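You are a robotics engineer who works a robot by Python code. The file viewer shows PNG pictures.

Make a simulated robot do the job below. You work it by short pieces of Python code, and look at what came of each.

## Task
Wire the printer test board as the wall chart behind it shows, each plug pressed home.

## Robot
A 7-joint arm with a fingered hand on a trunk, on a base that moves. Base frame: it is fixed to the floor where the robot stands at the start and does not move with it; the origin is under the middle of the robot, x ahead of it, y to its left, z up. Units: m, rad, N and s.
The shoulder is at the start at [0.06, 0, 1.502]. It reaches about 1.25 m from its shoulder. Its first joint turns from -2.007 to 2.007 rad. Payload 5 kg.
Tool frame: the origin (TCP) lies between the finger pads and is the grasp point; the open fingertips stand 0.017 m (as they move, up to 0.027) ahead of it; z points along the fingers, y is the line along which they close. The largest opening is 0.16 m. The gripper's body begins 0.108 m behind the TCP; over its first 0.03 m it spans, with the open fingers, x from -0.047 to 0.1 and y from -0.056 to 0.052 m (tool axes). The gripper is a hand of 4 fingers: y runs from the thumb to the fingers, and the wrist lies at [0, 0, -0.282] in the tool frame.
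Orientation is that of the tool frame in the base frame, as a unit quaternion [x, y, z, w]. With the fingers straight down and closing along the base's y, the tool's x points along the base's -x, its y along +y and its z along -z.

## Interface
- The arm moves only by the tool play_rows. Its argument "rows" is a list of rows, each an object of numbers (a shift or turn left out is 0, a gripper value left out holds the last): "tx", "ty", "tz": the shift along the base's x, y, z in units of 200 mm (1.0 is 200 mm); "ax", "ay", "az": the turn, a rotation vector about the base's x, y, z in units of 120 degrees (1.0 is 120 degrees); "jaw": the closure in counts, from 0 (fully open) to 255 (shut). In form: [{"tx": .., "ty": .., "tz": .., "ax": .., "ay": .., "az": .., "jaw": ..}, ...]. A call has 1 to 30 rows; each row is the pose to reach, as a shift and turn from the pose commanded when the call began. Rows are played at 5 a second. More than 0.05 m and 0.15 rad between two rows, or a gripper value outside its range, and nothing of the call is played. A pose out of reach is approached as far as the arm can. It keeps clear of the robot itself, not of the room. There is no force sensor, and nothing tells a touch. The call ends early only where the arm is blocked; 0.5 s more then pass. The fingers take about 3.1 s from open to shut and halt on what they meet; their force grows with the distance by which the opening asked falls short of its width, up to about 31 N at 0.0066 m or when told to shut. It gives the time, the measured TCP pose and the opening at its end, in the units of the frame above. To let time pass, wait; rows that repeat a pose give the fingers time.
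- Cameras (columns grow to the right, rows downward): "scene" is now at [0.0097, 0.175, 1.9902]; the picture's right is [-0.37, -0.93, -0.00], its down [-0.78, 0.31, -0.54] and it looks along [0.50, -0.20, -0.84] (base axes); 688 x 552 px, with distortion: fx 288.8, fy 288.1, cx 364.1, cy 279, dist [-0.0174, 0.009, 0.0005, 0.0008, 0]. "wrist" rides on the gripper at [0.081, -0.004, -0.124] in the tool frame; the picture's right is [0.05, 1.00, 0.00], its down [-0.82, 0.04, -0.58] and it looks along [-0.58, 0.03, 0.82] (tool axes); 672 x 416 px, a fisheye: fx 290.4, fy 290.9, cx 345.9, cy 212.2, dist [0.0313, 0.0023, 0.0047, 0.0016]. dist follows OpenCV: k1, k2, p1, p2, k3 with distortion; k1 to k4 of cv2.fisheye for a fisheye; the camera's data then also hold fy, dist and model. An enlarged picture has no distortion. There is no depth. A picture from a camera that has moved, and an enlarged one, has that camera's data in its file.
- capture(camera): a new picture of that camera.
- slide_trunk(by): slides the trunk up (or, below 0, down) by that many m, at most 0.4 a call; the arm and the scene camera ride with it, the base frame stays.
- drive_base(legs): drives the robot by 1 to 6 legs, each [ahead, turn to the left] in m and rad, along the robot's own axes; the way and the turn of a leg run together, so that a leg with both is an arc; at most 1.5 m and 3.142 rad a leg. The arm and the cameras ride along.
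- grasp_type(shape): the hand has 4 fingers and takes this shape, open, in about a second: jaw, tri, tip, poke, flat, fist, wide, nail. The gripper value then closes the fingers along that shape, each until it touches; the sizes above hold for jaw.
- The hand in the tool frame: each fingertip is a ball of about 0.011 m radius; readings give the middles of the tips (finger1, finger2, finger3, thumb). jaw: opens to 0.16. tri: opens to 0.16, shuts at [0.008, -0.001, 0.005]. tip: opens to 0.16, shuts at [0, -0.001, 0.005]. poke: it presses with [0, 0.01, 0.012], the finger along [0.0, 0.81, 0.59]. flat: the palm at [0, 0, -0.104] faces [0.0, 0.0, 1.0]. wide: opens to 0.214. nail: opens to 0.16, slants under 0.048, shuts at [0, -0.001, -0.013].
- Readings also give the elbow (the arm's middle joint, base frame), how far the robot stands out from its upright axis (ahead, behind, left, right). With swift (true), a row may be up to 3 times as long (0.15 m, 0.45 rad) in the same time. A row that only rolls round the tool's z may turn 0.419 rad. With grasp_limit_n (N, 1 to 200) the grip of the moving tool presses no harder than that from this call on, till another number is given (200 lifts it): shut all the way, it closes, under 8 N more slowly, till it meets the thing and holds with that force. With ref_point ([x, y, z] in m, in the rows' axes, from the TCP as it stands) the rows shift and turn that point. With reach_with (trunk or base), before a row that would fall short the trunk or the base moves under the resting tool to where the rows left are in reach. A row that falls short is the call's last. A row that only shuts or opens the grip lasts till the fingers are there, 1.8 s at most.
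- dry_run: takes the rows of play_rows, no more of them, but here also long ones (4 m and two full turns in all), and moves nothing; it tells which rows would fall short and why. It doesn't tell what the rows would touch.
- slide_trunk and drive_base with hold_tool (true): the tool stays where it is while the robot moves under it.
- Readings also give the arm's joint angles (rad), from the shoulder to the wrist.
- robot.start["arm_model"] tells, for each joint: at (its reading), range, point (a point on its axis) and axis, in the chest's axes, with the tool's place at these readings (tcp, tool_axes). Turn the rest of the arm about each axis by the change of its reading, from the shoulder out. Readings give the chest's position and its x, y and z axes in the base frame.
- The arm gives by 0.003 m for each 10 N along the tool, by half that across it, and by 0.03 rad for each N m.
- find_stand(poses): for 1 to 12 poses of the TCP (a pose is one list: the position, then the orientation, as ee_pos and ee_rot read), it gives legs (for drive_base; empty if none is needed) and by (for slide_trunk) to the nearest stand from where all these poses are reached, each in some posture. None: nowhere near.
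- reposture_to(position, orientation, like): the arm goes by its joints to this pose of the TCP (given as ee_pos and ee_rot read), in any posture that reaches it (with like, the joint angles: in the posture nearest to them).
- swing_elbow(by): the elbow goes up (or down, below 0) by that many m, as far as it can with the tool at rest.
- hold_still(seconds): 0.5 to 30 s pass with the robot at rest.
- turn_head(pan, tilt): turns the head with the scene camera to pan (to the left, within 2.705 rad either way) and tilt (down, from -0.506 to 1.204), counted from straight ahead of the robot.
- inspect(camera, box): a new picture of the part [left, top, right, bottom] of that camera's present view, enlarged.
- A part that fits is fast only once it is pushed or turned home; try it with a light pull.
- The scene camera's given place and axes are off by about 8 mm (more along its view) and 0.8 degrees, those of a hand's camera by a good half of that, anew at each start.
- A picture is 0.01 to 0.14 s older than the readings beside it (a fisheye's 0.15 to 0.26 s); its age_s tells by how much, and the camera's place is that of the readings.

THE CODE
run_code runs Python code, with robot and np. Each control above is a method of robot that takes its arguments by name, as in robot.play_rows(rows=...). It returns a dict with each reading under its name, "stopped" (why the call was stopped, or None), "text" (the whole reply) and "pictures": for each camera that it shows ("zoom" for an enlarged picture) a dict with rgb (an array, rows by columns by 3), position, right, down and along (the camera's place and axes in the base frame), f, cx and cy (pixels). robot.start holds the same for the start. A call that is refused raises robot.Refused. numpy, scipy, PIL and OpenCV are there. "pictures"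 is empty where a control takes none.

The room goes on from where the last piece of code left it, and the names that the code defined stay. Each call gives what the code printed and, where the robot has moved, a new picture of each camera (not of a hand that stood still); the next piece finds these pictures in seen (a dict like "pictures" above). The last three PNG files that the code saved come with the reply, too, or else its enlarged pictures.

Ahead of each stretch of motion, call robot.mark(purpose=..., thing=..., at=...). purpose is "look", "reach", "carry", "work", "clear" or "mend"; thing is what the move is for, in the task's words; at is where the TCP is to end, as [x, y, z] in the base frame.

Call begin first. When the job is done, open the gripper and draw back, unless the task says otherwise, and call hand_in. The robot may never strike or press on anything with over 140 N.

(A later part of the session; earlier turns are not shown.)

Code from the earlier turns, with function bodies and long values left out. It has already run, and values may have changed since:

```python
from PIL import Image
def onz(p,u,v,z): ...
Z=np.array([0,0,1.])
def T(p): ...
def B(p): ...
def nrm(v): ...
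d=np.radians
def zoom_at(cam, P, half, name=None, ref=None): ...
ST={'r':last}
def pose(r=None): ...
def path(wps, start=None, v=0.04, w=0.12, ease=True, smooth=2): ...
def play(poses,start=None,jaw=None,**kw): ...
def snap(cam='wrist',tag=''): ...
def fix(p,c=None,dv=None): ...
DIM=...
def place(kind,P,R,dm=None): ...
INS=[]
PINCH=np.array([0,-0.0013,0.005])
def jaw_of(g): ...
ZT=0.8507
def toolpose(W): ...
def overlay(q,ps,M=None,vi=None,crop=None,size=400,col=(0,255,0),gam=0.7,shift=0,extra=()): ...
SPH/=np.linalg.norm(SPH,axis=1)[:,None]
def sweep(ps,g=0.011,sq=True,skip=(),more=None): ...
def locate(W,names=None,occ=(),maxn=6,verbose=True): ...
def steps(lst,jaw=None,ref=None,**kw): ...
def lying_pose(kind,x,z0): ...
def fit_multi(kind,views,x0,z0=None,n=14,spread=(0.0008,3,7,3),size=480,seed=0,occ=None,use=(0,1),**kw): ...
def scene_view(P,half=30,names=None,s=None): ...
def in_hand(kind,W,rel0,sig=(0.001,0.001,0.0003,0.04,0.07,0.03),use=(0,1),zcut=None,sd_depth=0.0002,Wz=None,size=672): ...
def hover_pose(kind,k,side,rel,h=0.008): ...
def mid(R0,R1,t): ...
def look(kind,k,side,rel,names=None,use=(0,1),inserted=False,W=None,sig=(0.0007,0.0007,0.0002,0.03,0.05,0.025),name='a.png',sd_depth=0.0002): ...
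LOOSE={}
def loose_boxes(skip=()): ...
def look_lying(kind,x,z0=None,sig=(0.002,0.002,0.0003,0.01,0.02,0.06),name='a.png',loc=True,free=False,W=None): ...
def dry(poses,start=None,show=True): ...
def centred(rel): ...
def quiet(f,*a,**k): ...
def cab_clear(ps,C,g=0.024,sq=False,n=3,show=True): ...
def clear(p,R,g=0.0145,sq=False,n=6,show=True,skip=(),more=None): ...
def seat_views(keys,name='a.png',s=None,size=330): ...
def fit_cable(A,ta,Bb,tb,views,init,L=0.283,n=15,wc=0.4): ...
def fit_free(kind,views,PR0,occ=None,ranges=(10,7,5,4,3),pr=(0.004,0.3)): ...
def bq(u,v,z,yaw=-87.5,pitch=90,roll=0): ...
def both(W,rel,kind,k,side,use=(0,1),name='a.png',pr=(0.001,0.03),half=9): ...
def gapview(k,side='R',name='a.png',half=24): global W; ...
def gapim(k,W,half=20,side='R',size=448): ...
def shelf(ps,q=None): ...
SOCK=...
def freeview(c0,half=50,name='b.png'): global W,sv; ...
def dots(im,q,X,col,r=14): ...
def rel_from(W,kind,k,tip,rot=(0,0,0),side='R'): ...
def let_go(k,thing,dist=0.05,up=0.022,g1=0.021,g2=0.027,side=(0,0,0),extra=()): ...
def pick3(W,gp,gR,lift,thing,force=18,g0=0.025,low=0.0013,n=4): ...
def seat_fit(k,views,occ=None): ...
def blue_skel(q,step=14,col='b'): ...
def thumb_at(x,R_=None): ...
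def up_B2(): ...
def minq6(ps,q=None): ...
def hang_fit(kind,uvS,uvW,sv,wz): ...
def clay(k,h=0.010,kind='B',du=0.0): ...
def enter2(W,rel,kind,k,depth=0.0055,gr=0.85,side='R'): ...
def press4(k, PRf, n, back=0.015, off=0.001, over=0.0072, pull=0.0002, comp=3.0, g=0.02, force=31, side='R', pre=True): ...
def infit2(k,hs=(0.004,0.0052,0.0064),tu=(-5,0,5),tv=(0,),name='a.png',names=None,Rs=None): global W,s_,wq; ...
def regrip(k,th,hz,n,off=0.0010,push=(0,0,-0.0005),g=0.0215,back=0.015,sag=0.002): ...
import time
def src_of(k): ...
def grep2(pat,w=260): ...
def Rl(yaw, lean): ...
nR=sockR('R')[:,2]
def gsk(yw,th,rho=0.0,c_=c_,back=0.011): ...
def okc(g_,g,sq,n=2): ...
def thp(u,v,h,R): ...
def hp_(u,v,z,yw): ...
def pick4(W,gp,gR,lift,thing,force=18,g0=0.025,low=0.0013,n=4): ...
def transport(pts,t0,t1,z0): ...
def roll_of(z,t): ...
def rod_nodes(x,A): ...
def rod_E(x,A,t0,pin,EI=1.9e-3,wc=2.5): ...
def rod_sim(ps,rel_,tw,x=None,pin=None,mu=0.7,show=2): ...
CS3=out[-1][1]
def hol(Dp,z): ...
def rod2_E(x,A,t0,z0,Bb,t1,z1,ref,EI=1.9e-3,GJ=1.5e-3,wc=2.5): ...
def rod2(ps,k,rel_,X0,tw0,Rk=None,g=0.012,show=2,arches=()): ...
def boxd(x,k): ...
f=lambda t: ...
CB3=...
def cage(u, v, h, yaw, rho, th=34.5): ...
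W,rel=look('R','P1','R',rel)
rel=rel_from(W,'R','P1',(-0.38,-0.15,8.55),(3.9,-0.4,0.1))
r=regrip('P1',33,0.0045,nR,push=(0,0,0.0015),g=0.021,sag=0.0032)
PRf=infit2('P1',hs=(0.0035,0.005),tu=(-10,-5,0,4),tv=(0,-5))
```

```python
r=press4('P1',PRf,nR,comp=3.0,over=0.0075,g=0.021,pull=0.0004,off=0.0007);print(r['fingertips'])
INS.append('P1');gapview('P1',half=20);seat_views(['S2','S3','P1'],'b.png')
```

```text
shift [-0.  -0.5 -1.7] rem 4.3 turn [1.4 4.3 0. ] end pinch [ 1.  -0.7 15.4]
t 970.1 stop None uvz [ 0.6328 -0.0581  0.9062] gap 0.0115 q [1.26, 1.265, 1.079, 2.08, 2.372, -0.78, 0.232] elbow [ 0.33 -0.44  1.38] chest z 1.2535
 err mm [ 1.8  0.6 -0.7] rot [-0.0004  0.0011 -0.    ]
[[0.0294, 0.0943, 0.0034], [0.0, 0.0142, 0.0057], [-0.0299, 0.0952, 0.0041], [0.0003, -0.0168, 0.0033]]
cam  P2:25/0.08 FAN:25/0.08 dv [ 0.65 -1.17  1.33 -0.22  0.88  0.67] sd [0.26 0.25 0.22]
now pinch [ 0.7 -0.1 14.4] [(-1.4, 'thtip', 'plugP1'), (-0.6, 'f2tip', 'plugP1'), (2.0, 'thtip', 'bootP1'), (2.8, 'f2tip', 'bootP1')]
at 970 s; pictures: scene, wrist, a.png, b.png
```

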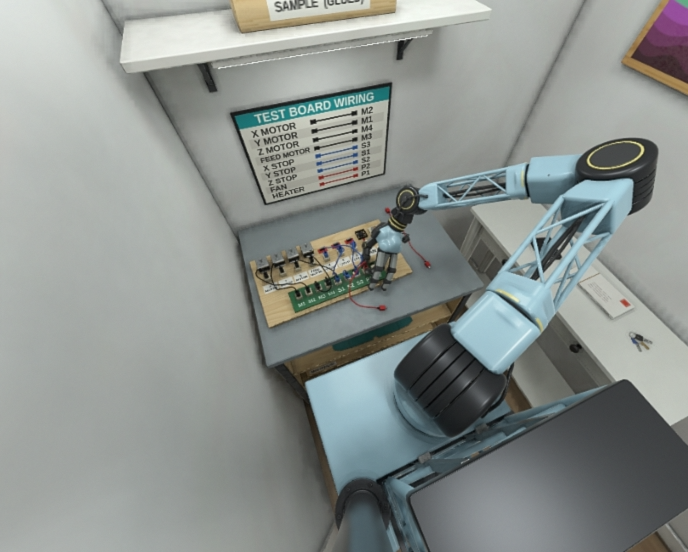

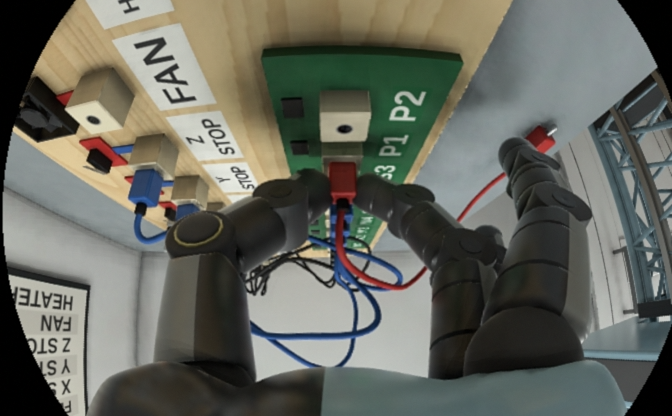

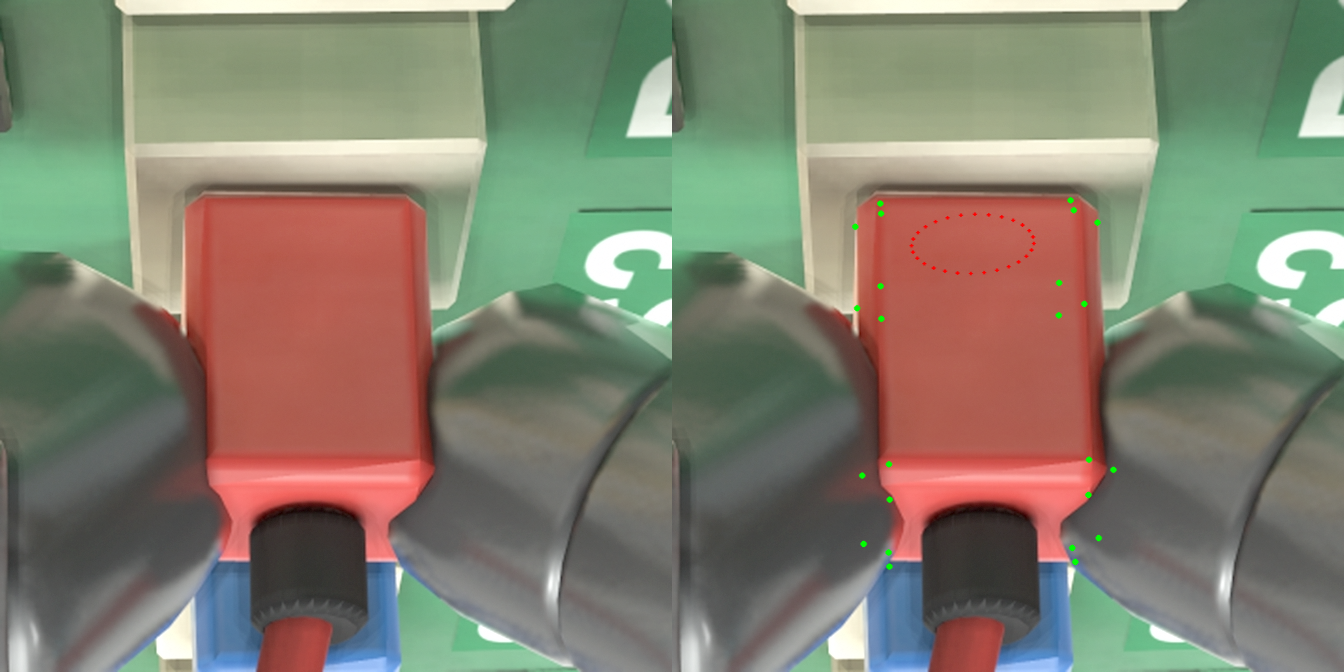

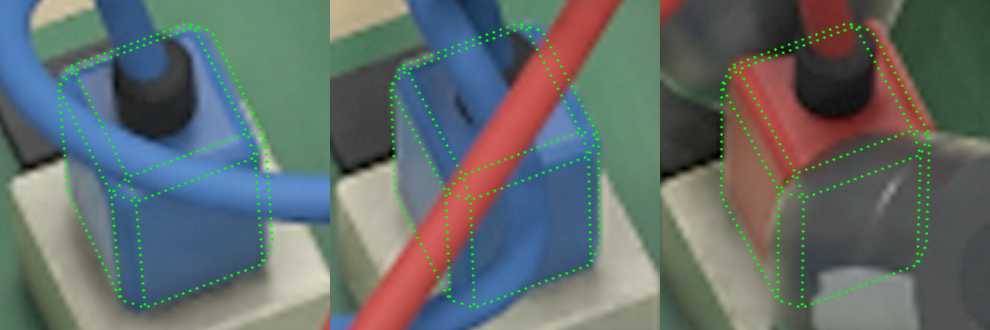

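```python
lb=loose_boxes(('R1F',))
for yw in (5,-3,-10):
    for rho in (8,10): print(yw,rho,okc(cage(0.8935,-0.2435,0.015,yw,rho),0.024,False,3))
for v,rho in ((-0.27,8),(-0.30,8),(-0.325,7),(-0.345,3.5),(-0.36,1),(-0.37,0)): print(v,rho,okc(cage(0.88,v,0.015,-6,rho),0.021,False,2))
hv=cage(0.8935,-0.2415,0.036,0,9)
p0,R0=pose();bt=-R0[:,2];st=(p0+Z*0.001,R0)
f=lambda t:(p0+bt*0.05*t+(Z*0.012+B([0,-0.008,0]))*t**1.2,R0)
ps0=[f(0),f(0.02),f(0.14),f(0.42),f(0.85)]
for name,w in dict(a=[(B([0.66,-0.15,1.0]),mid(R0,hv[1],0.15)),(B([0.76,-0.25,1.0]),mid(R0,hv[1],0.55)),(B([0.86,-0.27,0.935]),mid(R0,hv[1],0.92)),hv],
                   b=[(B([0.66,-0.15,1.0]),Rl(-82,15)),(B([0.76,-0.25,1.0]),Rl(-55,-30)),(B([0.86,-0.27,0.935]),Rl(-15,-55)),hv]).items():
    ps1=path(w,ps0[-1],v=0.04,w=0.135);al=ps0+ps1;Q=minq6(al);print(name,len(al),Q[:,5].max(),np.round(Q[-1],2));sweep(al[3:],0.026,False,more=loose_boxes());cab_clear(ps1,CB3,0.026,False,1);shelf(al)
```

```text
5 8 [(3.6, 'thm', 'board'), (10.7, 'f3tip', 'table'), (17.2, 'thpip', 'heat')]
5 10 [(2.2, 'thpip', 'board'), (15.3, 'f3dip', 'table'), (16.0, 'thpip', 'heat')]
-3 8 [(2.9, 'thm', 'board'), (10.7, 'f3tip', 'table'), (16.4, 'thpip', 'heat')]
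-3 10 [(2.1, 'thm', 'board'), (15.3, 'f3dip', 'table'), (15.4, 'thpip', 'heat')]
-10 8 [(3.6, 'thpip', 'board'), (10.7, 'f3tip', 'table'), (18.0, 'body', 'HEAT')]
-10 10 [(2.2, 'thpip', 'board'), (15.3, 'f3dip', 'table'), (16.6, 'body', 'HEAT')]
-0.27 8 [(8.3, 'thpip', 'board'), (10.7, 'f3tip', 'table')]
-0.3 8 [(10.7, 'f3tip', 'table'), (32.4, 'thpip', 'board')]
-0.325 7 [(9.7, 'f3dip', 'table'), (42.8, 'body', 'table')]
-0.345 3.5 [(13.6, 'f3pip', 'table'), (43.9, 'body', 'table')]
-0.36 1 [(9.8, 'f3pip', 'table'), (44.6, 'body', 'table')]
-0.37 0 [(11.8, 'f3pip', 'table'), (44.8, 'body', 'table')]
a 24 -0.6339767943258598 [ 1.29  1.48  1.06  1.99  0.21 -0.7  -0.08  0.  ]
  min clearance [((11.3, 'f2tip', 'bootP1'), 0), ((17.6, 'thdip', 'board'), 20), ((25.3, 'thtip', 'R1F'), 19)]
  cable [(np.float64(56.0), 0, 'f2tip', [0.616, -0.033, 0.977])]
  shelf (with 5 cm for brackets) 0.157  left wall 0.530
b 25 -0.6642335111455572 [ 1.09  1.23  0.78  1.99 -0.02 -0.66  0.46  0.  ]
  min clearance [((11.3, 'f2tip', 'bootP1'), 0), ((17.6, 'thdip', 'board'), 21), ((22.1, 'thtip', 'R1F'), 20)]
  cable [(np.float64(54.7), 0, 'f2tip', [0.616, -0.033, 0.977])]
  shelf (with 5 cm for brackets) 0.146  left wall 0.449
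at 970 s; pictures: none, as the robot has not moved
```

```python
for th,rho in ((48,6),(52,5),(55,5)): print(th,rho,okc(cage(0.8935,-0.2435,0.015,0,rho,th),0.024,False,3))
hv=cage(0.8935,-0.2415,0.036,0,6,52)
w=[(B([0.66,-0.15,1.0]),mid(R0,hv[1],0.15)),(B([0.76,-0.245,1.0]),mid(R0,hv[1],0.55)),(B([0.86,-0.268,0.935]),mid(R0,hv[1],0.92)),hv]
ps1=path(w,ps0[-1],v=0.04,w=0.135);ps1+=[ps1[-1]];al=ps0+ps1;Q=minq6(al);print(len(al),Q[:,5].max(),np.round(Q[-1],2));sweep(al[3:],0.026,False,more=loose_boxes());shelf(al)
if Q[:,5].max()<-0.3 and dry(al,st):
    robot.mark(purpose='clear',thing='red plug in P1',at=list(ps0[-1][0]))
    r=play(al[:7],st,[jaw_of(0.021)]*4+[jaw_of(0.026)]*3)
    W=snap();locate(W);g1=gapim('P1',W,14,size=420)
    robot.mark(purpose='reach',thing='second red lead, plug for P2',at=list(cage(0.8935,-0.2435,0.015,0,6,52)[0]))
    r=play(al[7:],al[6],jaw_of(0.024));print(r['fingertips'])
    W,xR,PRR=look_lying('R',LOOSE['R1F'][1],sig=(0.0015,0.0015,0.0003,0.02,0.02,0.03),loc=False)
    P,R=toolpose(W);print('thumb',T(P+R@np.array(W['rd']['fingertips'][3]))-[0,0,ZT]);Image.fromarray(g1).save('b.png');seat_views(['S3','P1'],'c.png')
else: print(np.round(Q[::2],2))
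```

```text
48 6 [(9.6, 'thm', 'board'), (13.4, 'f3tip', 'table'), (26.9, 'thpip', 'heat')]
52 5 [(11.5, 'thdip', 'board'), (13.2, 'f3tip', 'table'), (30.7, 'thpip', 'heat')]
55 5 [(12.2, 'thdip', 'board'), (15.1, 'f3tip', 'table'), (33.1, 'thpip', 'heat')]
23 -0.642966807412131 [ 1.17  1.32  1.05  1.89  0.87 -0.64 -0.42  0.  ]
  min clearance [((11.3, 'f2tip', 'bootP1'), 0), ((16.6, 'f2tip', 'R1F'), 18), ((16.6, 'f2tip', 'R1F'), 19)]
  shelf (with 5 cm for brackets) 0.133  left wall 0.530
t 972.0 stop None uvz [ 0.6501 -0.1296  0.9933] gap 0.0255 q [1.351, 1.157, 1.225, 2.023, 2.396, -0.972, 0.08] elbow [ 0.29 -0.44  1.44] chest z 1.2539
 err mm [-0.6  0.3  3. ] rot [-0.0002  0.0004 -0.0079]
cam  FAN:23/0.10 P2:22/0.10 dv [ 0.29  0.9   0.25 -1.14  0.25 -0.11] sd [0.46 0.42 0.28]
t 975.7 stop None uvz [ 0.8891 -0.2645  0.8908] gap 0.0247 q [1.162, 1.292, 1.019, 1.901, 0.853, -0.613, -0.367] elbow [ 0.38 -0.43  1.37] chest z 1.2531
 err mm [-1.9 -1.  -1.4] rot [ 0.0053 -0.0038  0.0009]
[[0.0306, 0.1254, -0.015], [0.0002, 0.0234, 0.0062], [-0.0304, 0.122, -0.012], [0.0002, -0.025, 0.0038]]
search 0.70 (next -) [ -1.3   1.3   0.3  -8.   -1.3 -26.7]
search 0.72 (next -) [ 0.   0.   0.3 -0.6 -3.1 -0.4]
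plug front [ 0.9088 -0.2689  0.8573] yaw,pitch,roll [ 5.1 -0.3 -0.5] lift mm -0.7
thumb [ 0.8908 -0.2403  0.0355]
at 976 s; pictures: scene, wrist, a.png, b.png, c.png
```

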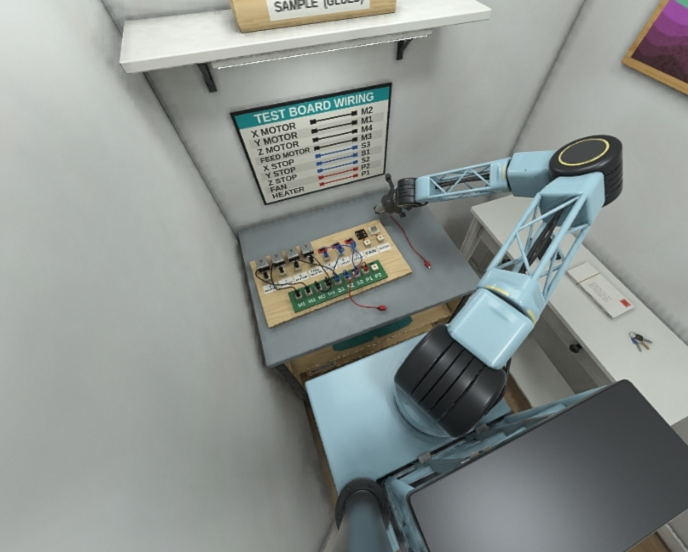

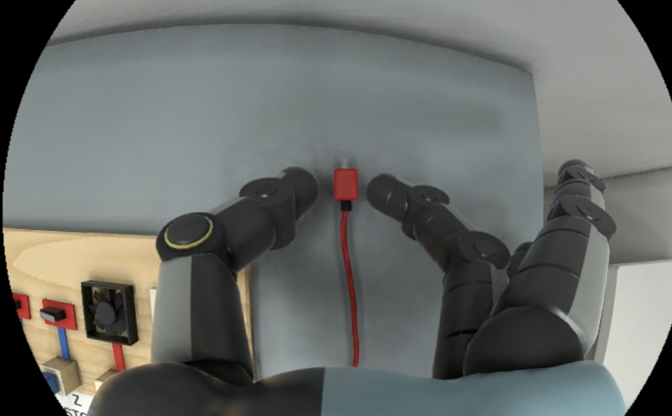

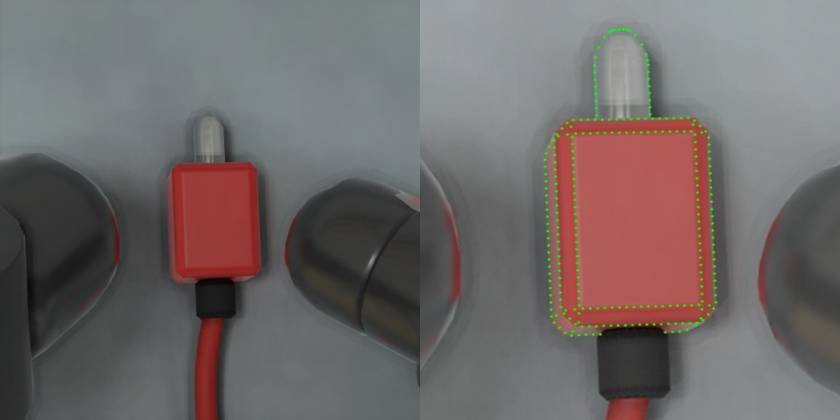

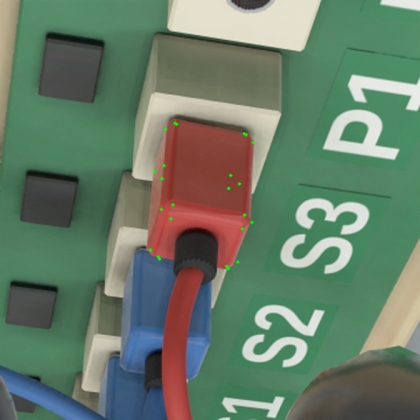

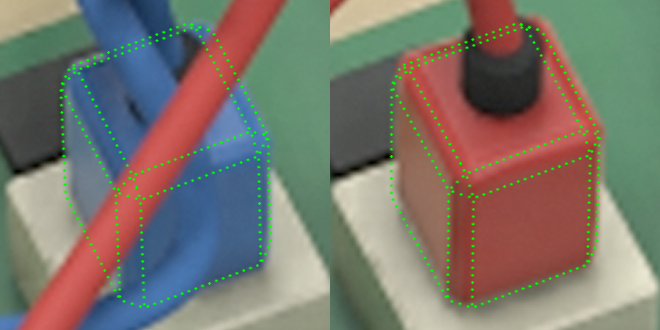

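```python
P,R=toolpose(W);st=(P+B([0.001,0.0008,0.0007]),R)
seq=[(0.893,-0.2432,0.026,0,6,52),(0.893,-0.2448,0.0175,0,6,52),(0.893,-0.249,0.0158,0,6,52),(0.8925,-0.262,0.0156,-1,6.5,49),(0.8905,-0.280,0.0154,-3,7,45),(0.888,-0.299,0.0152,-5,7.5,41),(0.885,-0.318,0.015,-7.5,7.5,37.5),(0.8815,-0.337,0.015,-10,6,35),(0.878,-0.355,0.015,-12.5,3.5,34.5),(0.8745,-0.371,0.015,-14.5,1,34.5),(0.873,-0.3795,0.015,-15.5,0,34.5),(0.873,-0.3795,0.015,-15.5,0,34.5)]
ps=[cage(*a) for a in seq];print([okc(q_,0.021,False,1)[0] for q_ in ps]);Q=minq6(ps);print(Q[:,5].max(),np.round(Q[-1],2))
if dry(ps,st):
    robot.mark(purpose='work',thing='red plug: slide it to the table edge for a low pinch',at=list(ps[-1][0]))
    r=play(ps,st,jaw_of(0.021));print(r['fingertips'])
    W=snap();P,R=toolpose(W);ft=np.array(W['rd']['fingertips']);occ=[P+R@ft[3]+SPH*0.0145,P+R@ft[1]+SPH*0.0125]
    wq=fix(zoom_at('wrist',P+R@PINCH,44,'b.png',W))
```

```text
[(17.6, 'thdip', 'board'), (14.0, 'thdip', 'board'), (14.8, 'thm', 'board'), (15.9, 'f3tip', 'table'), (14.5, 'f3tip', 'table'), (13.3, 'f3tip', 'table'), (12.1, 'f3dip', 'table'), (11.6, 'f3dip', 'table'), (13.6, 'f3pip', 'table'), (9.5, 'f3pip', 'table'), (9.5, 'f3pip', 'table'), (9.5, 'f3pip', 'table')]
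-0.6076121928420741 [ 1.47  1.63  1.15  1.88  0.3  -0.68 -0.14  0.  ]
t 978.6 stop None uvz [ 0.8629 -0.3992  0.8673] gap 0.0205 q [1.468, 1.627, 1.143, 1.88, 0.291, -0.672, -0.117] elbow [ 0.24 -0.49  1.21] chest z 1.2538
 err mm [-0.9  1.1 -0.7] rot [ 0.0058 -0.002   0.0005]
[[0.0302, 0.1222, -0.0123], [0.0002, 0.0208, 0.0067], [-0.03, 0.1254, -0.0148], [0.0, -0.024, 0.0041]]
at 979 s; pictures: scene, wrist, b.png
```

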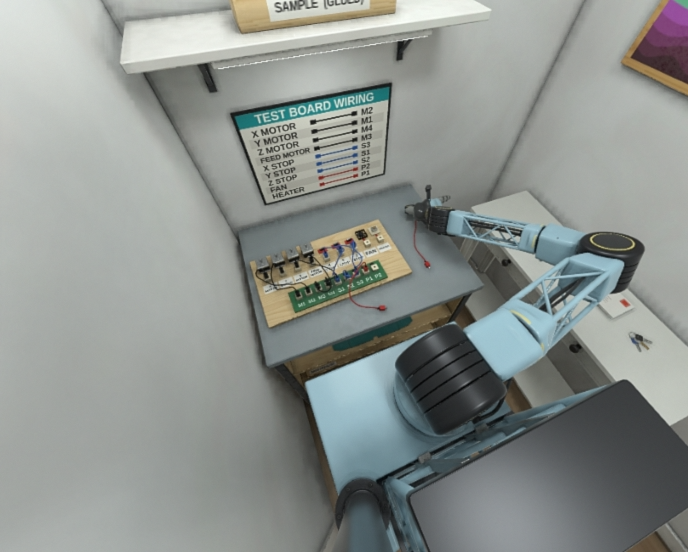

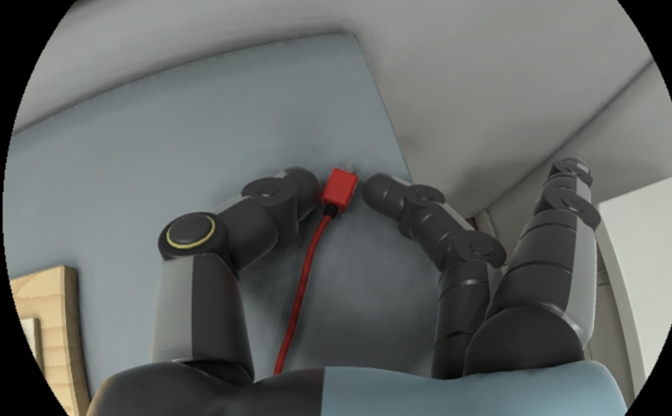

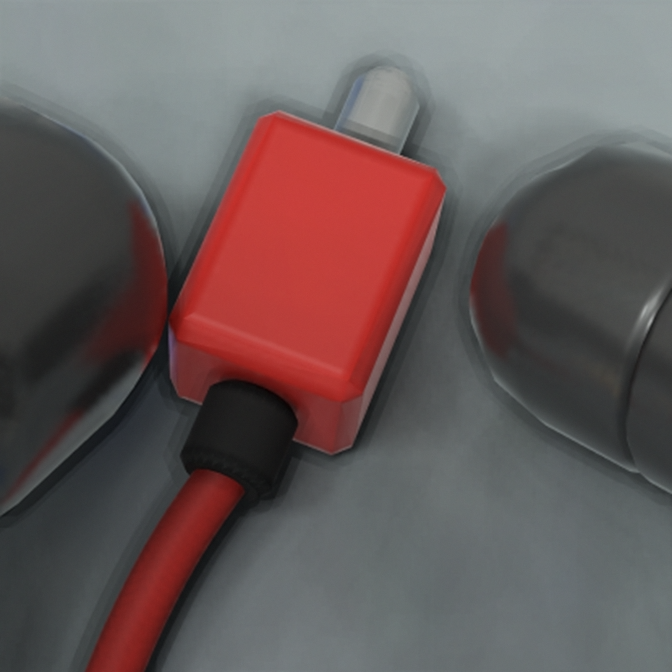

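```python
c0=T(onz(wq,310,245,ZT+0.0142));print(c0)
xR,PRR,im=fit_multi('R',[wq],[c0[0]+0.008,c0[1]-0.0055,0,d(-35),0,0],ZT,n=10,spread=(0.001,3,2,2),size=500,occ=occ)
PRf=fit_free('R',[wq],PRR,occ=occ,ranges=(5,4,3,3),pr=(0.01,0.2));rz=(R.T@(PRf[0]-P),R.T@PRf[1]);print('thumb,f2 in plug',np.round((ft[[3,1]]-rz[0])@rz[1]*1000,1).tolist())
Image.fromarray(np.hstack([im,overlay(wq,place('R',*PRf),size=500)])).save('a.png')
c_=T(PRR[0]-PRR[1][:,0]*0.0115)[:2];print(c_,T(P+R@PINCH))
for yw in (-18,-22,-26):
    g_=gsk(yw,34.5,0,c_+[0,-0.002],0.0115);print(yw,okc(g_,0.022,False,1),okc(g_,0.012,True,1))
```

```text
[ 0.8711 -0.3987  0.8649]
scores [(943, [-34.0, 1.0, 2.0]), (917, [-34.0, 2.0, 2.0]), (917, [-35.0, 1.0, 2.0]), (916, [-35.0, 1.0, 2.0])]
front [ 0.8793 -0.404   0.8579] yaw,pitch,roll [-34.5   1.3   1.8] lift -0.08
front [ 0.8796 -0.4041  0.8574] axis [ 0.82 -0.57 -0.01] y [0.57 0.82 0.03] z [-0.01 -0.03  1.  ] sd [0.05 0.03 0.11] rms 0.55 low 0.8501
thumb,f2 in plug [[-20.7, 19.4, 6.8], [-4.0, -22.2, 6.7]]
[ 0.8698 -0.3975] [ 0.8681 -0.3987  0.8644]
-18 [(6.2, 'f3pip', 'table')] [(6.9, 'f3pip', 'table')]
-22 [(5.8, 'f3pip', 'table')] [(5.9, 'f3m', 'table')]
-26 [(5.8, 'f3pip', 'table')] [(1.6, 'f3m', 'table')]
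at 979 s; pictures: a.png
```

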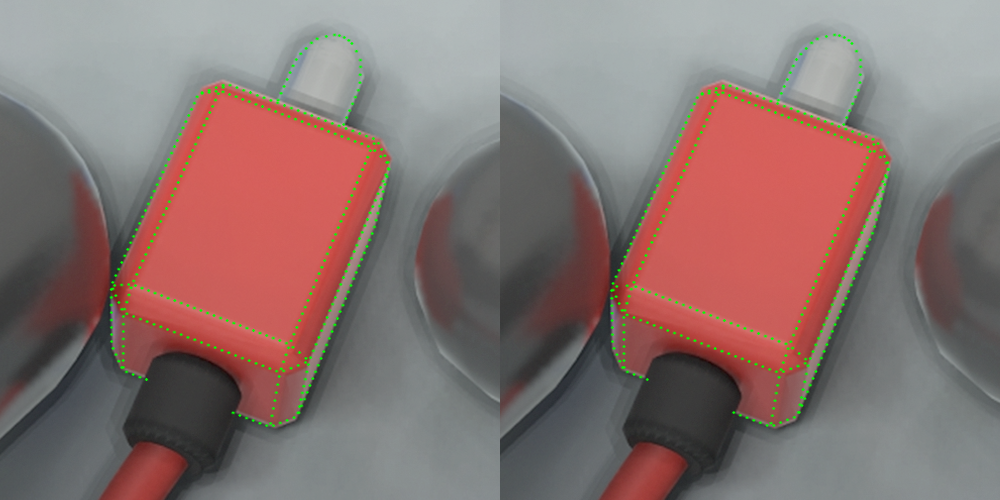

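```python
ax=np.array([np.cos(d(-25)),np.sin(d(-25)),0]);rr=np.array([0,0,d(-7.5)])+ax*d(0.8);sh=ax*0.0009+[0,-0.0003,-0.003]
L=[(*(sh*[0.7,0.7,0.2]),*(rr*0.7),jaw_of(0.021)),(*sh,*rr,jaw_of(0.021))]+[(*sh,*rr,255)]*4+[(*(sh+[0,0,0.0065]),*rr,255),(*(sh+[-0.003,0.001,0.021]),*rr,255),(*(sh+[-0.010,0.004,0.035]),*rr,255),(*(sh+[-0.010,0.004,0.035]),*rr,255)]
robot.mark(purpose='reach',thing='second red lead, plug for P2',at=list(P+B(sh)))
r=steps(L,ref=R@PINCH,grasp_limit_n=18);print(r['fingertips'])
gp,gR=gsk(-23,34.5,0,c_,0.012);f_=c_+0.012*np.array([np.cos(d(-25)),np.sin(d(-25))]);PRa=lying_pose('R',np.array([f_[0],f_[1],0,d(-25),0,0]),ZT);rel=(gR.T@(PRa[0]-gp),gR.T@PRa[1])
W=snap();rel2,im=in_hand('R',W,centred(rel),sd_depth=0.002);Image.fromarray(im).save('a.png')
sv=quiet(scene_view,B([0.56,-0.16,0.87]),60);Image.fromarray(sv['rgb']).save('b.png')
```

```text
t 981.2 stop None uvz [ 0.8552 -0.3957  0.8968] gap 0.0117 q [1.464, 1.627, 1.197, 1.951, 0.321, -0.864, -0.058] elbow [ 0.24 -0.49  1.21] chest z 1.2541
[[0.0301, 0.1044, 0.0011], [-0.0003, 0.0155, 0.0061], [-0.0302, 0.0995, 0.0033], [-0.0003, -0.0186, 0.0038]]
search 0.67 (next -) [ -0.8   1.1   0.2   4.8  -9.5 -30.5]
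d [ 0.1   0.05 -0.12 12.77  6.13  4.3 ] depth -0.16 rms 0.43 n 153
 theta 34.7 rho 1.0 skew -3.5  pinch in plug mm [-11.4   0.2   5.7] tip in tool [ 8.16  0.18 26.86]
at 981 s; pictures: scene, wrist, a.png, b.png
```

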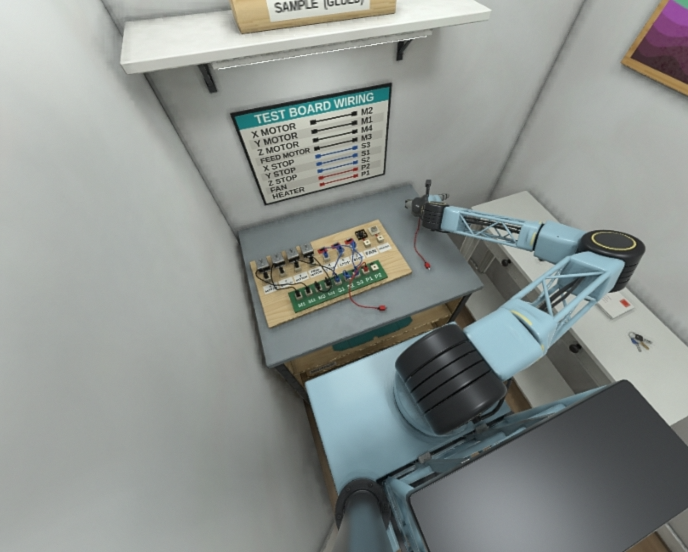

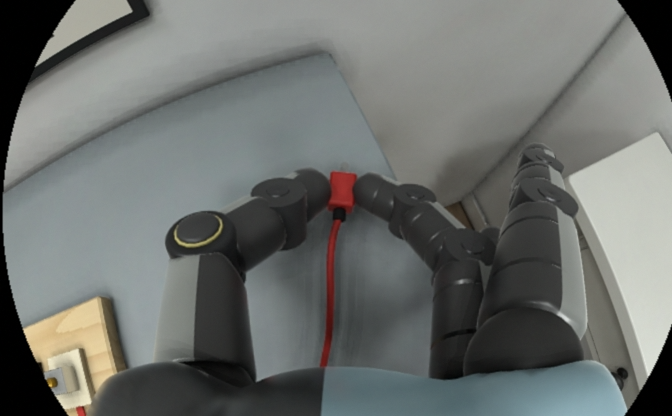

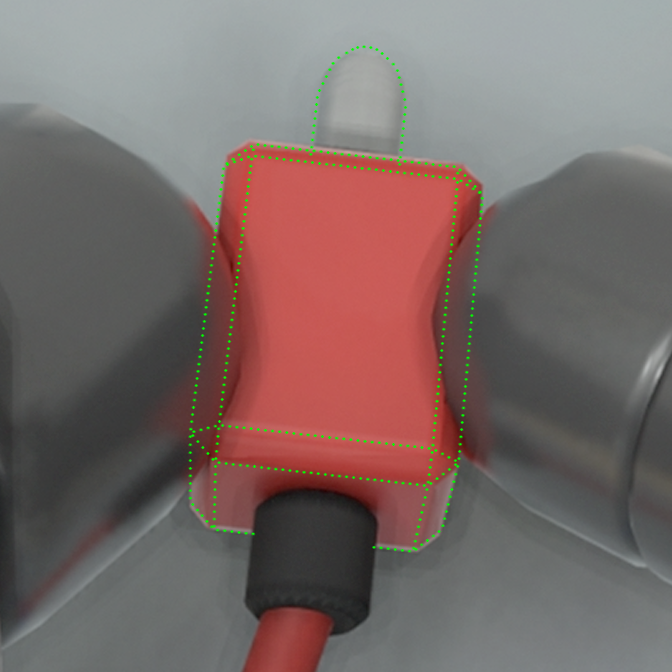

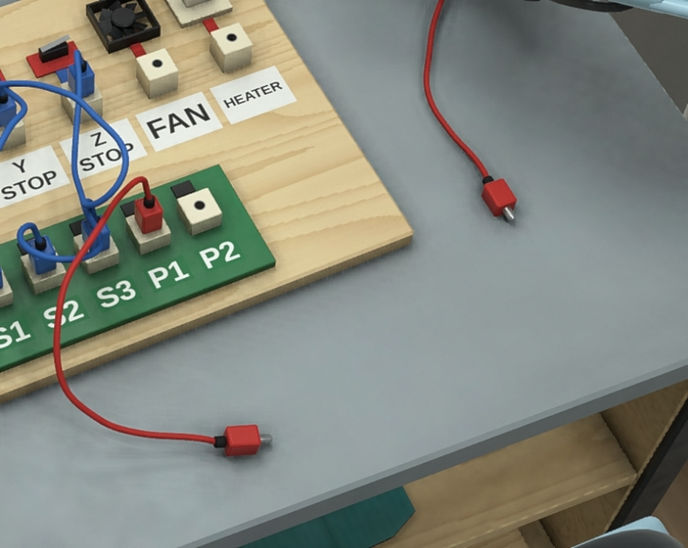

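```python
rel=rel2
c0=onz(sv,243,437,ZT+0.009);s1_=quiet(scene_view,c0,9)
xA,PRA,im=fit_multi('R',[s1_],np.array([T(c0)[0]-0.004,T(c0)[1]-0.009,0,d(-112),0,d(90)]),ZT,n=8,spread=(0.0015,4,3,3),size=400)
xA0,PRA0,im0=fit_multi('R',[s1_],np.array([T(c0)[0]-0.004,T(c0)[1]-0.009,0,d(-112),0,0]),ZT,n=8,spread=(0.0015,4,3,3),size=400);Image.fromarray(np.hstack([im,im0])).save('a.png')
dvk=SOCK['P2'][1]-SOCK['S1'][1]
def clay2(k,D,h=0.010,kind='R',du=0.0):
    dv=SOCK[k][1]-SOCK['S1'][1];uu=SOCK[k][0]
    return [bq(0.503+du,-0.044+dv+D,1.135,-75,55),bq(0.503+du,-0.035+dv+D,1.12,-75,55),bq(0.502+du,-0.02+dv+D,1.095,-77,56),bq(0.505+du,0.005+dv+D*0.9,1.06,-79,58),bq(0.52+du,0.022+dv+D*0.7,1.02,-82,63),bq(0.562,0.033+dv+D*0.38,0.982,-85,72),bq(0.608,0.034+dv+D*0.1,0.95,-87,83),bq(uu-0.001,0.043+dv,0.924,-88,89),hover_pose(kind,k,'R',rel,h)]
for D in (-0.04,-0.07):
    w=clay2('P2',D);ps=path(w[1:],w[0],v=0.022,w=0.11)
    o1,x_,pin_=rod_sim([w[0]]+ps[:2],rel,0,show=0)
    out,x_,pin_=rod_sim(ps[2:],rel,0,x=x_,pin=o1[-1][1][-1,:2]+[0,0.002],show=100);print(np.round(out[-1][1][::2],3))
```

```text
scores [(366, [-103.0, 8.0, 92.0]), (365, [-103.0, 8.0, 93.0]), (363, [-104.0, 7.0, 92.0]), (343, [-105.0, 5.0, 92.0])]
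front [ 0.4794 -0.064   0.8581] yaw,pitch,roll [-103.5    8.3   91.9] lift -0.0
scores [(351, [-106.0, 4.0, 4.0]), (349, [-106.0, 4.0, 5.0]), (348, [-104.0, 8.0, 7.0]), (347, [-106.0, 4.0, 3.0])]
front [ 0.4793 -0.0644  0.8581] yaw,pitch,roll [-105.5    4.2    3.9] lift -0.0
0 held [ 0.502 -0.202  1.092] tip [ 0.483 -0.132  0.853] heading -83 pitch 81 roll 144
14 held [ 0.632 -0.091  0.907] tip [ 0.483 -0.132  0.857] heading -107 pitch 1 roll 46
[[ 0.632 -0.091  0.933]
 [ 0.625 -0.081  0.961]
 [ 0.607 -0.058  0.972]
 [ 0.586 -0.036  0.965]
 [ 0.566 -0.022  0.946]
 [ 0.547 -0.018  0.921]
 [ 0.53  -0.026  0.895]
 [ 0.515 -0.044  0.875]
 [ 0.502 -0.069  0.862]
 [ 0.492 -0.099  0.858]]
0 held [ 0.502 -0.231  1.091] tip [ 0.483 -0.162  0.853] heading -83 pitch 79 roll 148
14 held [ 0.632 -0.091  0.907] tip [ 0.483 -0.162  0.857] heading -99 pitch 1 roll 26
[[ 0.632 -0.091  0.933]
 [ 0.622 -0.083  0.961]
 [ 0.599 -0.065  0.972]
 [ 0.574 -0.049  0.964]
 [ 0.551 -0.04   0.945]
 [ 0.531 -0.04   0.921]
 [ 0.515 -0.05   0.896]
 [ 0.503 -0.07   0.875]
 [ 0.494 -0.097  0.862]
 [ 0.488 -0.127  0.858]]
at 981 s; pictures: a.png
```

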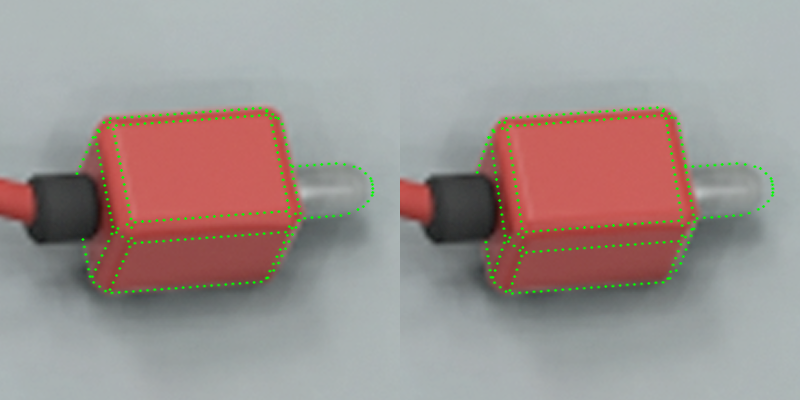

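```python
LOOSE['RA']=('R',xA)
ptsS=[(128,182),(105,215),(82,255),(66,295),(58,340),(61,380),(85,413),(125,432),(170,436),(200,439)]
CRA=fit_cable(SOCK['P1']+[0,0,0.026],Z,T(PRA[0]-PRA[1][:,0]*0.026),T(PRA[1][:,0]),[(sv,ptsS)],CS3[:-1]+[-0.008,-0.04,-0.003]);print(np.round(CRA[::2],3))
for D in (-0.025,-0.04,-0.055,-0.07):
    w=clay2('P2',D);ps=path(w[1:],w[0],v=0.022,w=0.11)
    o1,x_,pin_=rod_sim([w[0]]+ps[:2],rel,0,show=0)
    out,x_,pin_=rod_sim(ps[2:]+[hover_pose('R','P2','R',rel,-0.0098)],rel,0,x=x_,pin=o1[-1][1][-1,:2]+[0,0.002],show=0);X=out[-1][1];t=nrm(X[-1]-X[-2]);hd=np.degrees(np.arctan2(t[1],t[0]))
    c=X[-1]-t*0.022;g_=gsk(max(hd,-103),34.5,0,c[:2],0.012);print(D,'heading %.0f'%hd,np.round(c,3),end=' ');cab_clear([g_],X[:-3],0.024,False,1);cab_clear([g_],CRA,0.024,False,1)
    print('   ',[o for o in clear(*g_,0.024,False,show=False,more=loose_boxes(('R1F','R1N'))) if o[2]!='table'][:2])
```

```text
cost 4.7
[[ 0.631 -0.055  0.913]
 [ 0.624 -0.038  0.948]
 [ 0.598 -0.009  0.954]
 [ 0.573  0.02   0.939]
 [ 0.546  0.037  0.915]
 [ 0.518  0.029  0.888]
 [ 0.499 -0.003  0.872]
 [ 0.485 -0.039  0.862]]
-0.025 heading -107 [ 0.489 -0.097  0.857]   cable [(np.float64(-2.0), 0, 'body', [0.554, -0.006, 0.912])]
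  cable [(np.float64(-17.8), 0, 'body', [0.556, 0.032, 0.925])]
    [(1.8, 'f2dip', 'RA'), (5.5, 'f2dip', 'RAb')]
-0.04 heading -103 [ 0.487 -0.111  0.857]   cable [(np.float64(-7.0), 0, 'body', [0.547, -0.015, 0.915])]
  cable [(np.float64(-11.4), 0, 'body', [0.559, 0.031, 0.927])]
    [(10.7, 'f2dip', 'RAb'), (12.1, 'thpip', 'board')]
-0.055 heading -98 [ 0.486 -0.125  0.857]   cable [(np.float64(-6.7), 0, 'body', [0.538, -0.025, 0.915])]
  cable [(np.float64(3.8), 0, 'body', [0.556, 0.032, 0.925])]
    [(15.1, 'thpip', 'board'), (21.5, 'thpip', 'pcb')]
-0.07 heading -95 [ 0.484 -0.14   0.857]   cable [(np.float64(-7.6), 0, 'body', [0.531, -0.036, 0.915])]
  cable [(np.float64(18.4), 0, 'body', [0.554, 0.034, 0.922])]
    [(17.8, 'thpip', 'board'), (24.9, 'thpip', 'pcb')]
at 981 s; pictures: none, as the robot has not moved
```

```python
wl=clay2('P2',-0.06)
w=[bq(0.815,-0.395,0.965,-34,20),bq(0.725,-0.385,1.06,-50,44),bq(0.635,-0.365,1.145,-62,55),bq(0.565,-0.335,1.165,-69,57),bq(0.515,-0.285,1.15,-74,56),wl[0]]
ps=path(w,v=0.032);Q=minq6(ps);print(len(ps),Q[:,5].max(),Q[:,0].max(),np.round(Q[-1],2));shelf(ps)
if Q[:,5].max()<-0.35 and dry(ps):
    del LOOSE['R1F'],LOOSE['R1N']
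    robot.mark(purpose='carry',thing='red lead to P2, laying its free plug on the front strip',at=list(hover_pose('R','P2','R',rel,0.0)[0]))
    r=play(ps,None,255);print(r['fingertips'])
    time.sleep(2.5);freeview([0.53,-0.17,0.95],50)
    rel2,im=in_hand('R',W,centred(rel),sd_depth=0.002);Image.fromarray(im).save('a.png')
else: print(np.round(Q[::2],2))
```

```text
20 -0.8777065397877273 1.878739076638522 [ 1.87  1.03  1.78  2.34  2.09 -1.3   0.15  0.  ]
  shelf (with 5 cm for brackets) 0.097  left wall 0.559
t 989.0 stop None uvz [ 0.4997 -0.248   1.1554] gap 0.011 q [0.066, 0.084, -0.59, 2.334, 0.108, 0.714, 2.094] elbow [ 0.23 -0.03  1.75] chest z 1.2539
 err mm [-1.6 -1.5  2.9] rot [-0.0049  0.0038  0.004 ]
[[0.0297, 0.1069, -0.0007], [-0.0003, 0.0155, 0.0061], [-0.0303, 0.0946, 0.0054], [0.0, -0.0185, 0.0037]]
cam  dv [0. 0. 0. 0. 0. 0.] sd [1. 1. 1.]
search 0.74 (next -) [  0.1   0.7   0.3  -8.9 -39.7   6. ]
d [-0.03  0.05  0.05  5.72  4.58  1.26] depth 0.06 rms 0.5 n 158
 theta 36.7 rho 0.7 skew -3.1  pinch in plug mm [-11.5  -0.2   6. ] tip in tool [ 8.84 -0.36 26.87]
at 993 s; pictures: scene, wrist, b.png, a.png
```

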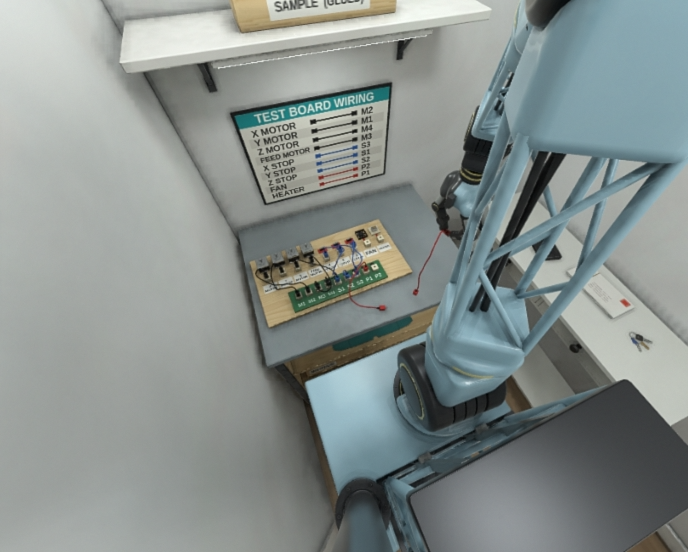

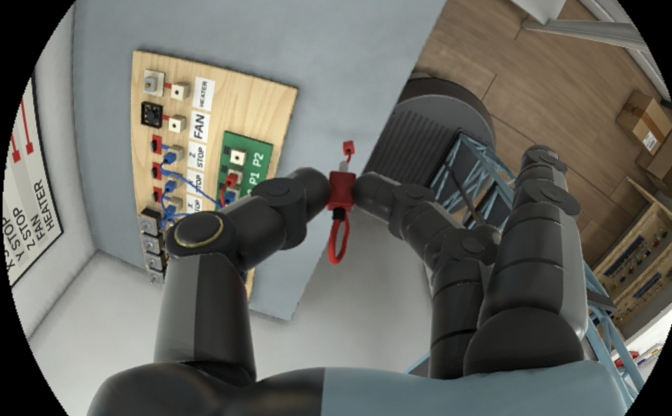

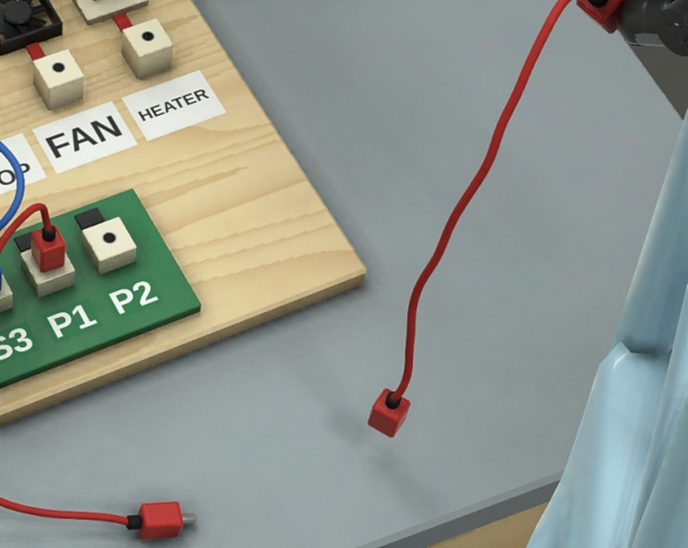

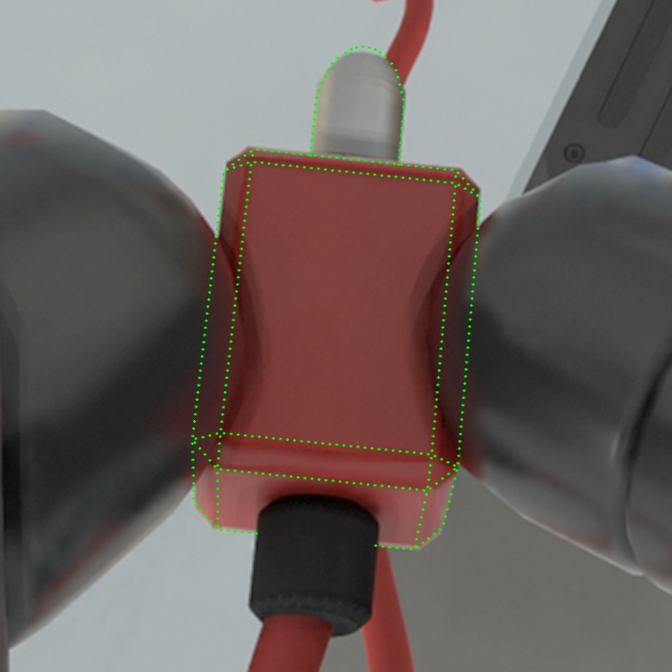

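```python
rel=rel2; print([j['range'] for j in robot.start['arm_model']['joints']] if 'joints' in robot.start['arm_model'] else robot.start['arm_model'].keys())
wl=clay2('P2',-0.06);ps=path(wl[1:],v=0.022,w=0.11);Q=minq6(ps);print(np.round(Q[::3],2));print(dry(ps));print(ST['r']['text'])
gpn=gsk(-92,35.5,0,np.array([0.485,-0.13]),0.012);hvp=ps[-1]
ps2=path([(B([0.635,-0.13,0.965]),hvp[1]),(B([0.555,-0.16,0.98]),mid(hvp[1],gpn[1],0.33)),(gpn[0]+B([0.002,-0.014,0.07]),mid(hvp[1],gpn[1],0.8)),gpn],hvp);Q2=minq6(ps2,Q[-1,:7]);print(np.round(Q2[::3],2))
```

```text
dict_keys(['at', 'range', 'point', 'axis', 'slides', 'tcp', 'tool_axes'])
[[ 0.08  0.1  -0.59  2.34  0.14  0.71  2.07  0.  ]
 [ 0.09  0.19 -0.54  2.4   0.3   0.62  2.03  0.  ]
 [ 0.14  0.31 -0.44  2.41  0.51  0.58  1.94  0.  ]
 [ 0.24  0.46 -0.32  2.33  0.7   0.65  1.85  0.  ]
 [ 0.34  0.63 -0.22  2.18  0.83  0.81  1.79  0.  ]
 [ 0.4   0.77 -0.15  2.09  0.91  0.88  1.75  0.  ]]
True
clock: 989.0
ee_pos: [0.4432, -0.3388, 1.1554]
ee_rot: [0.749, -0.662, 0.015, -0.01]
finger_gap: 0.011
shape: tip
fingertips: [[0.0297, 0.1069, -0.0007], [-0.0003, 0.0155, 0.0061], [-0.0303, 0.0946, 0.0054], [0.0, -0.0185, 0.0037]]
joint angles: [0.066, 0.084, -0.59, 2.334, 0.108, 0.714, 2.094]
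elbow: [0.2186, -0.0694, 1.7464]
joints allow a turn about the tool's z of: [0.873, -5.061]
trunk travel left (down, up): [-0.608, 0.382]
robot x, y, heading: [0.0906, -0.0178, -0.194]
stands out: [0.483, 0.31, 0.35, 0.352]
chest position: [0.0892, -0.017, 1.2539]
chest axes: [[0.9822, -0.1878, -0.0002], [0.1878, 0.9822, -0.0001], [0.0002, 0.0, 1.0]]
head pan, tilt: [-0.379, 1.004]
[[ 0.4   0.76 -0.16  2.08  0.89  0.91  1.77  0.  ]
 [ 0.3   0.6  -0.27  2.18  0.79  0.75  1.87  0.  ]
 [ 0.07  0.48 -0.41  2.39  0.69  0.41  2.03  0.  ]
 [-0.39  0.55 -0.68  2.55  0.66  0.11  2.28  0.  ]
 [-0.89  0.94 -0.89  2.57  1.12  0.09  2.23  0.  ]
 [-1.26  1.47 -0.92  2.45  1.11  0.33  2.69  0.  ]]
at 994 s; pictures: scene, wrist
```

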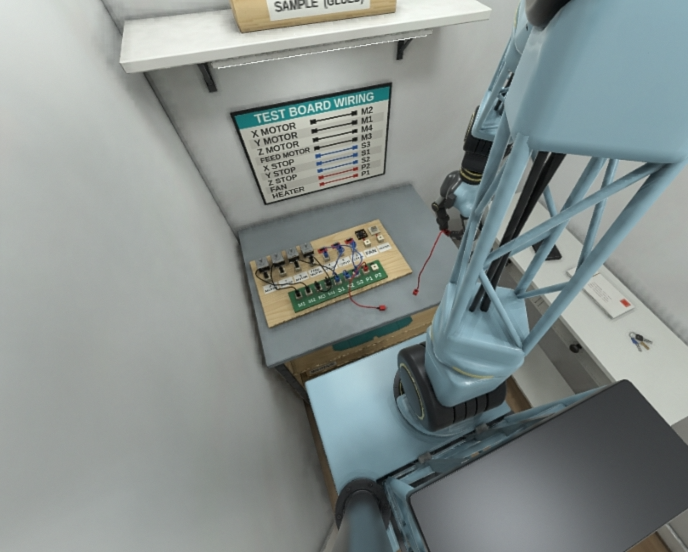

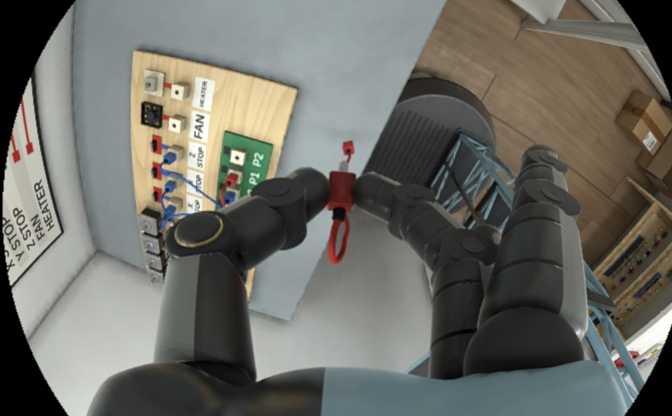

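```python
sweep(ps,0.014,True,more=loose_boxes());cab_clear(ps,CRA,0.014,True,1);shelf(ps)
r=play(ps+[ps[-1]],None,255);print(r['fingertips'])
sv=quiet(scene_view,B([0.56,-0.07,0.90]),45);Image.fromarray(sv['rgb']).save('b.png')
W,rel=look('R','P2','R',rel);rel_b=both(W,rel,'R','P2','R',name='c.png',pr=(0.002,0.05))
```

```text
min clearance [((19.9, 'f2tip', 'P2'), 16), ((25.5, 'f2tip', 'P2'), 15), ((38.2, 'f2tip', 'P2'), 14)]
  cable [(np.float64(32.0), 16, 'thtip', [0.631, -0.055, 0.913])]
  shelf (with 5 cm for brackets) 0.180  left wall 0.290
t 997.7 stop None uvz [ 0.632  -0.0991  0.9204] gap 0.0112 q [0.379, 0.785, -0.162, 2.093, 0.948, 0.883, 1.724] elbow [ 0.51 -0.14  1.58] chest z 1.2539
 err mm [ 1.3  1.  -2.2] rot [ 0.0041 -0.0001 -0.0043]
[[0.0297, 0.1069, -0.0007], [-0.0003, 0.0155, 0.0061], [-0.0303, 0.0946, 0.0054], [0.0, -0.0185, 0.0037]]
search 0.67 (next -) [ 0.  -0.2  0.1  1.9 23.6 22.8]
d [-0.07  0.08  0.37  5.7  20.52  2.81] depth 0.35 rms 0.62 n 158
 theta 34.2 rho 1.2 skew -1.6  pinch in plug mm [-11.9  -0.4   6.3] tip in tool [ 7.78 -1.16 27.72]
cam  HEAT:20/0.03 P2:28/0.04 FAN:20/0.08 dv [ 0.06  0.18  1.89 -0.77  0.41  1.51] sd [0.29 0.24 0.2 ]
tip - socket mm [1.76 2.71 8.11] front [ 1.5   2.23 17.9 ] rot err deg [ 2.81 -1.49 -0.67]
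 theta 35.7 rho 0.5 skew -1.5  pinch in plug mm [-12.1  -0.5   6.4] tip in tool [ 8.42 -1.19 27.74]
tip - socket mm [1.83 2.25 7.72] front [ 1.55  2.03 17.52] rot err deg [ 1.3  -1.64  0.  ]
at 998 s; pictures: scene, wrist, b.png, a.png, c.png
```

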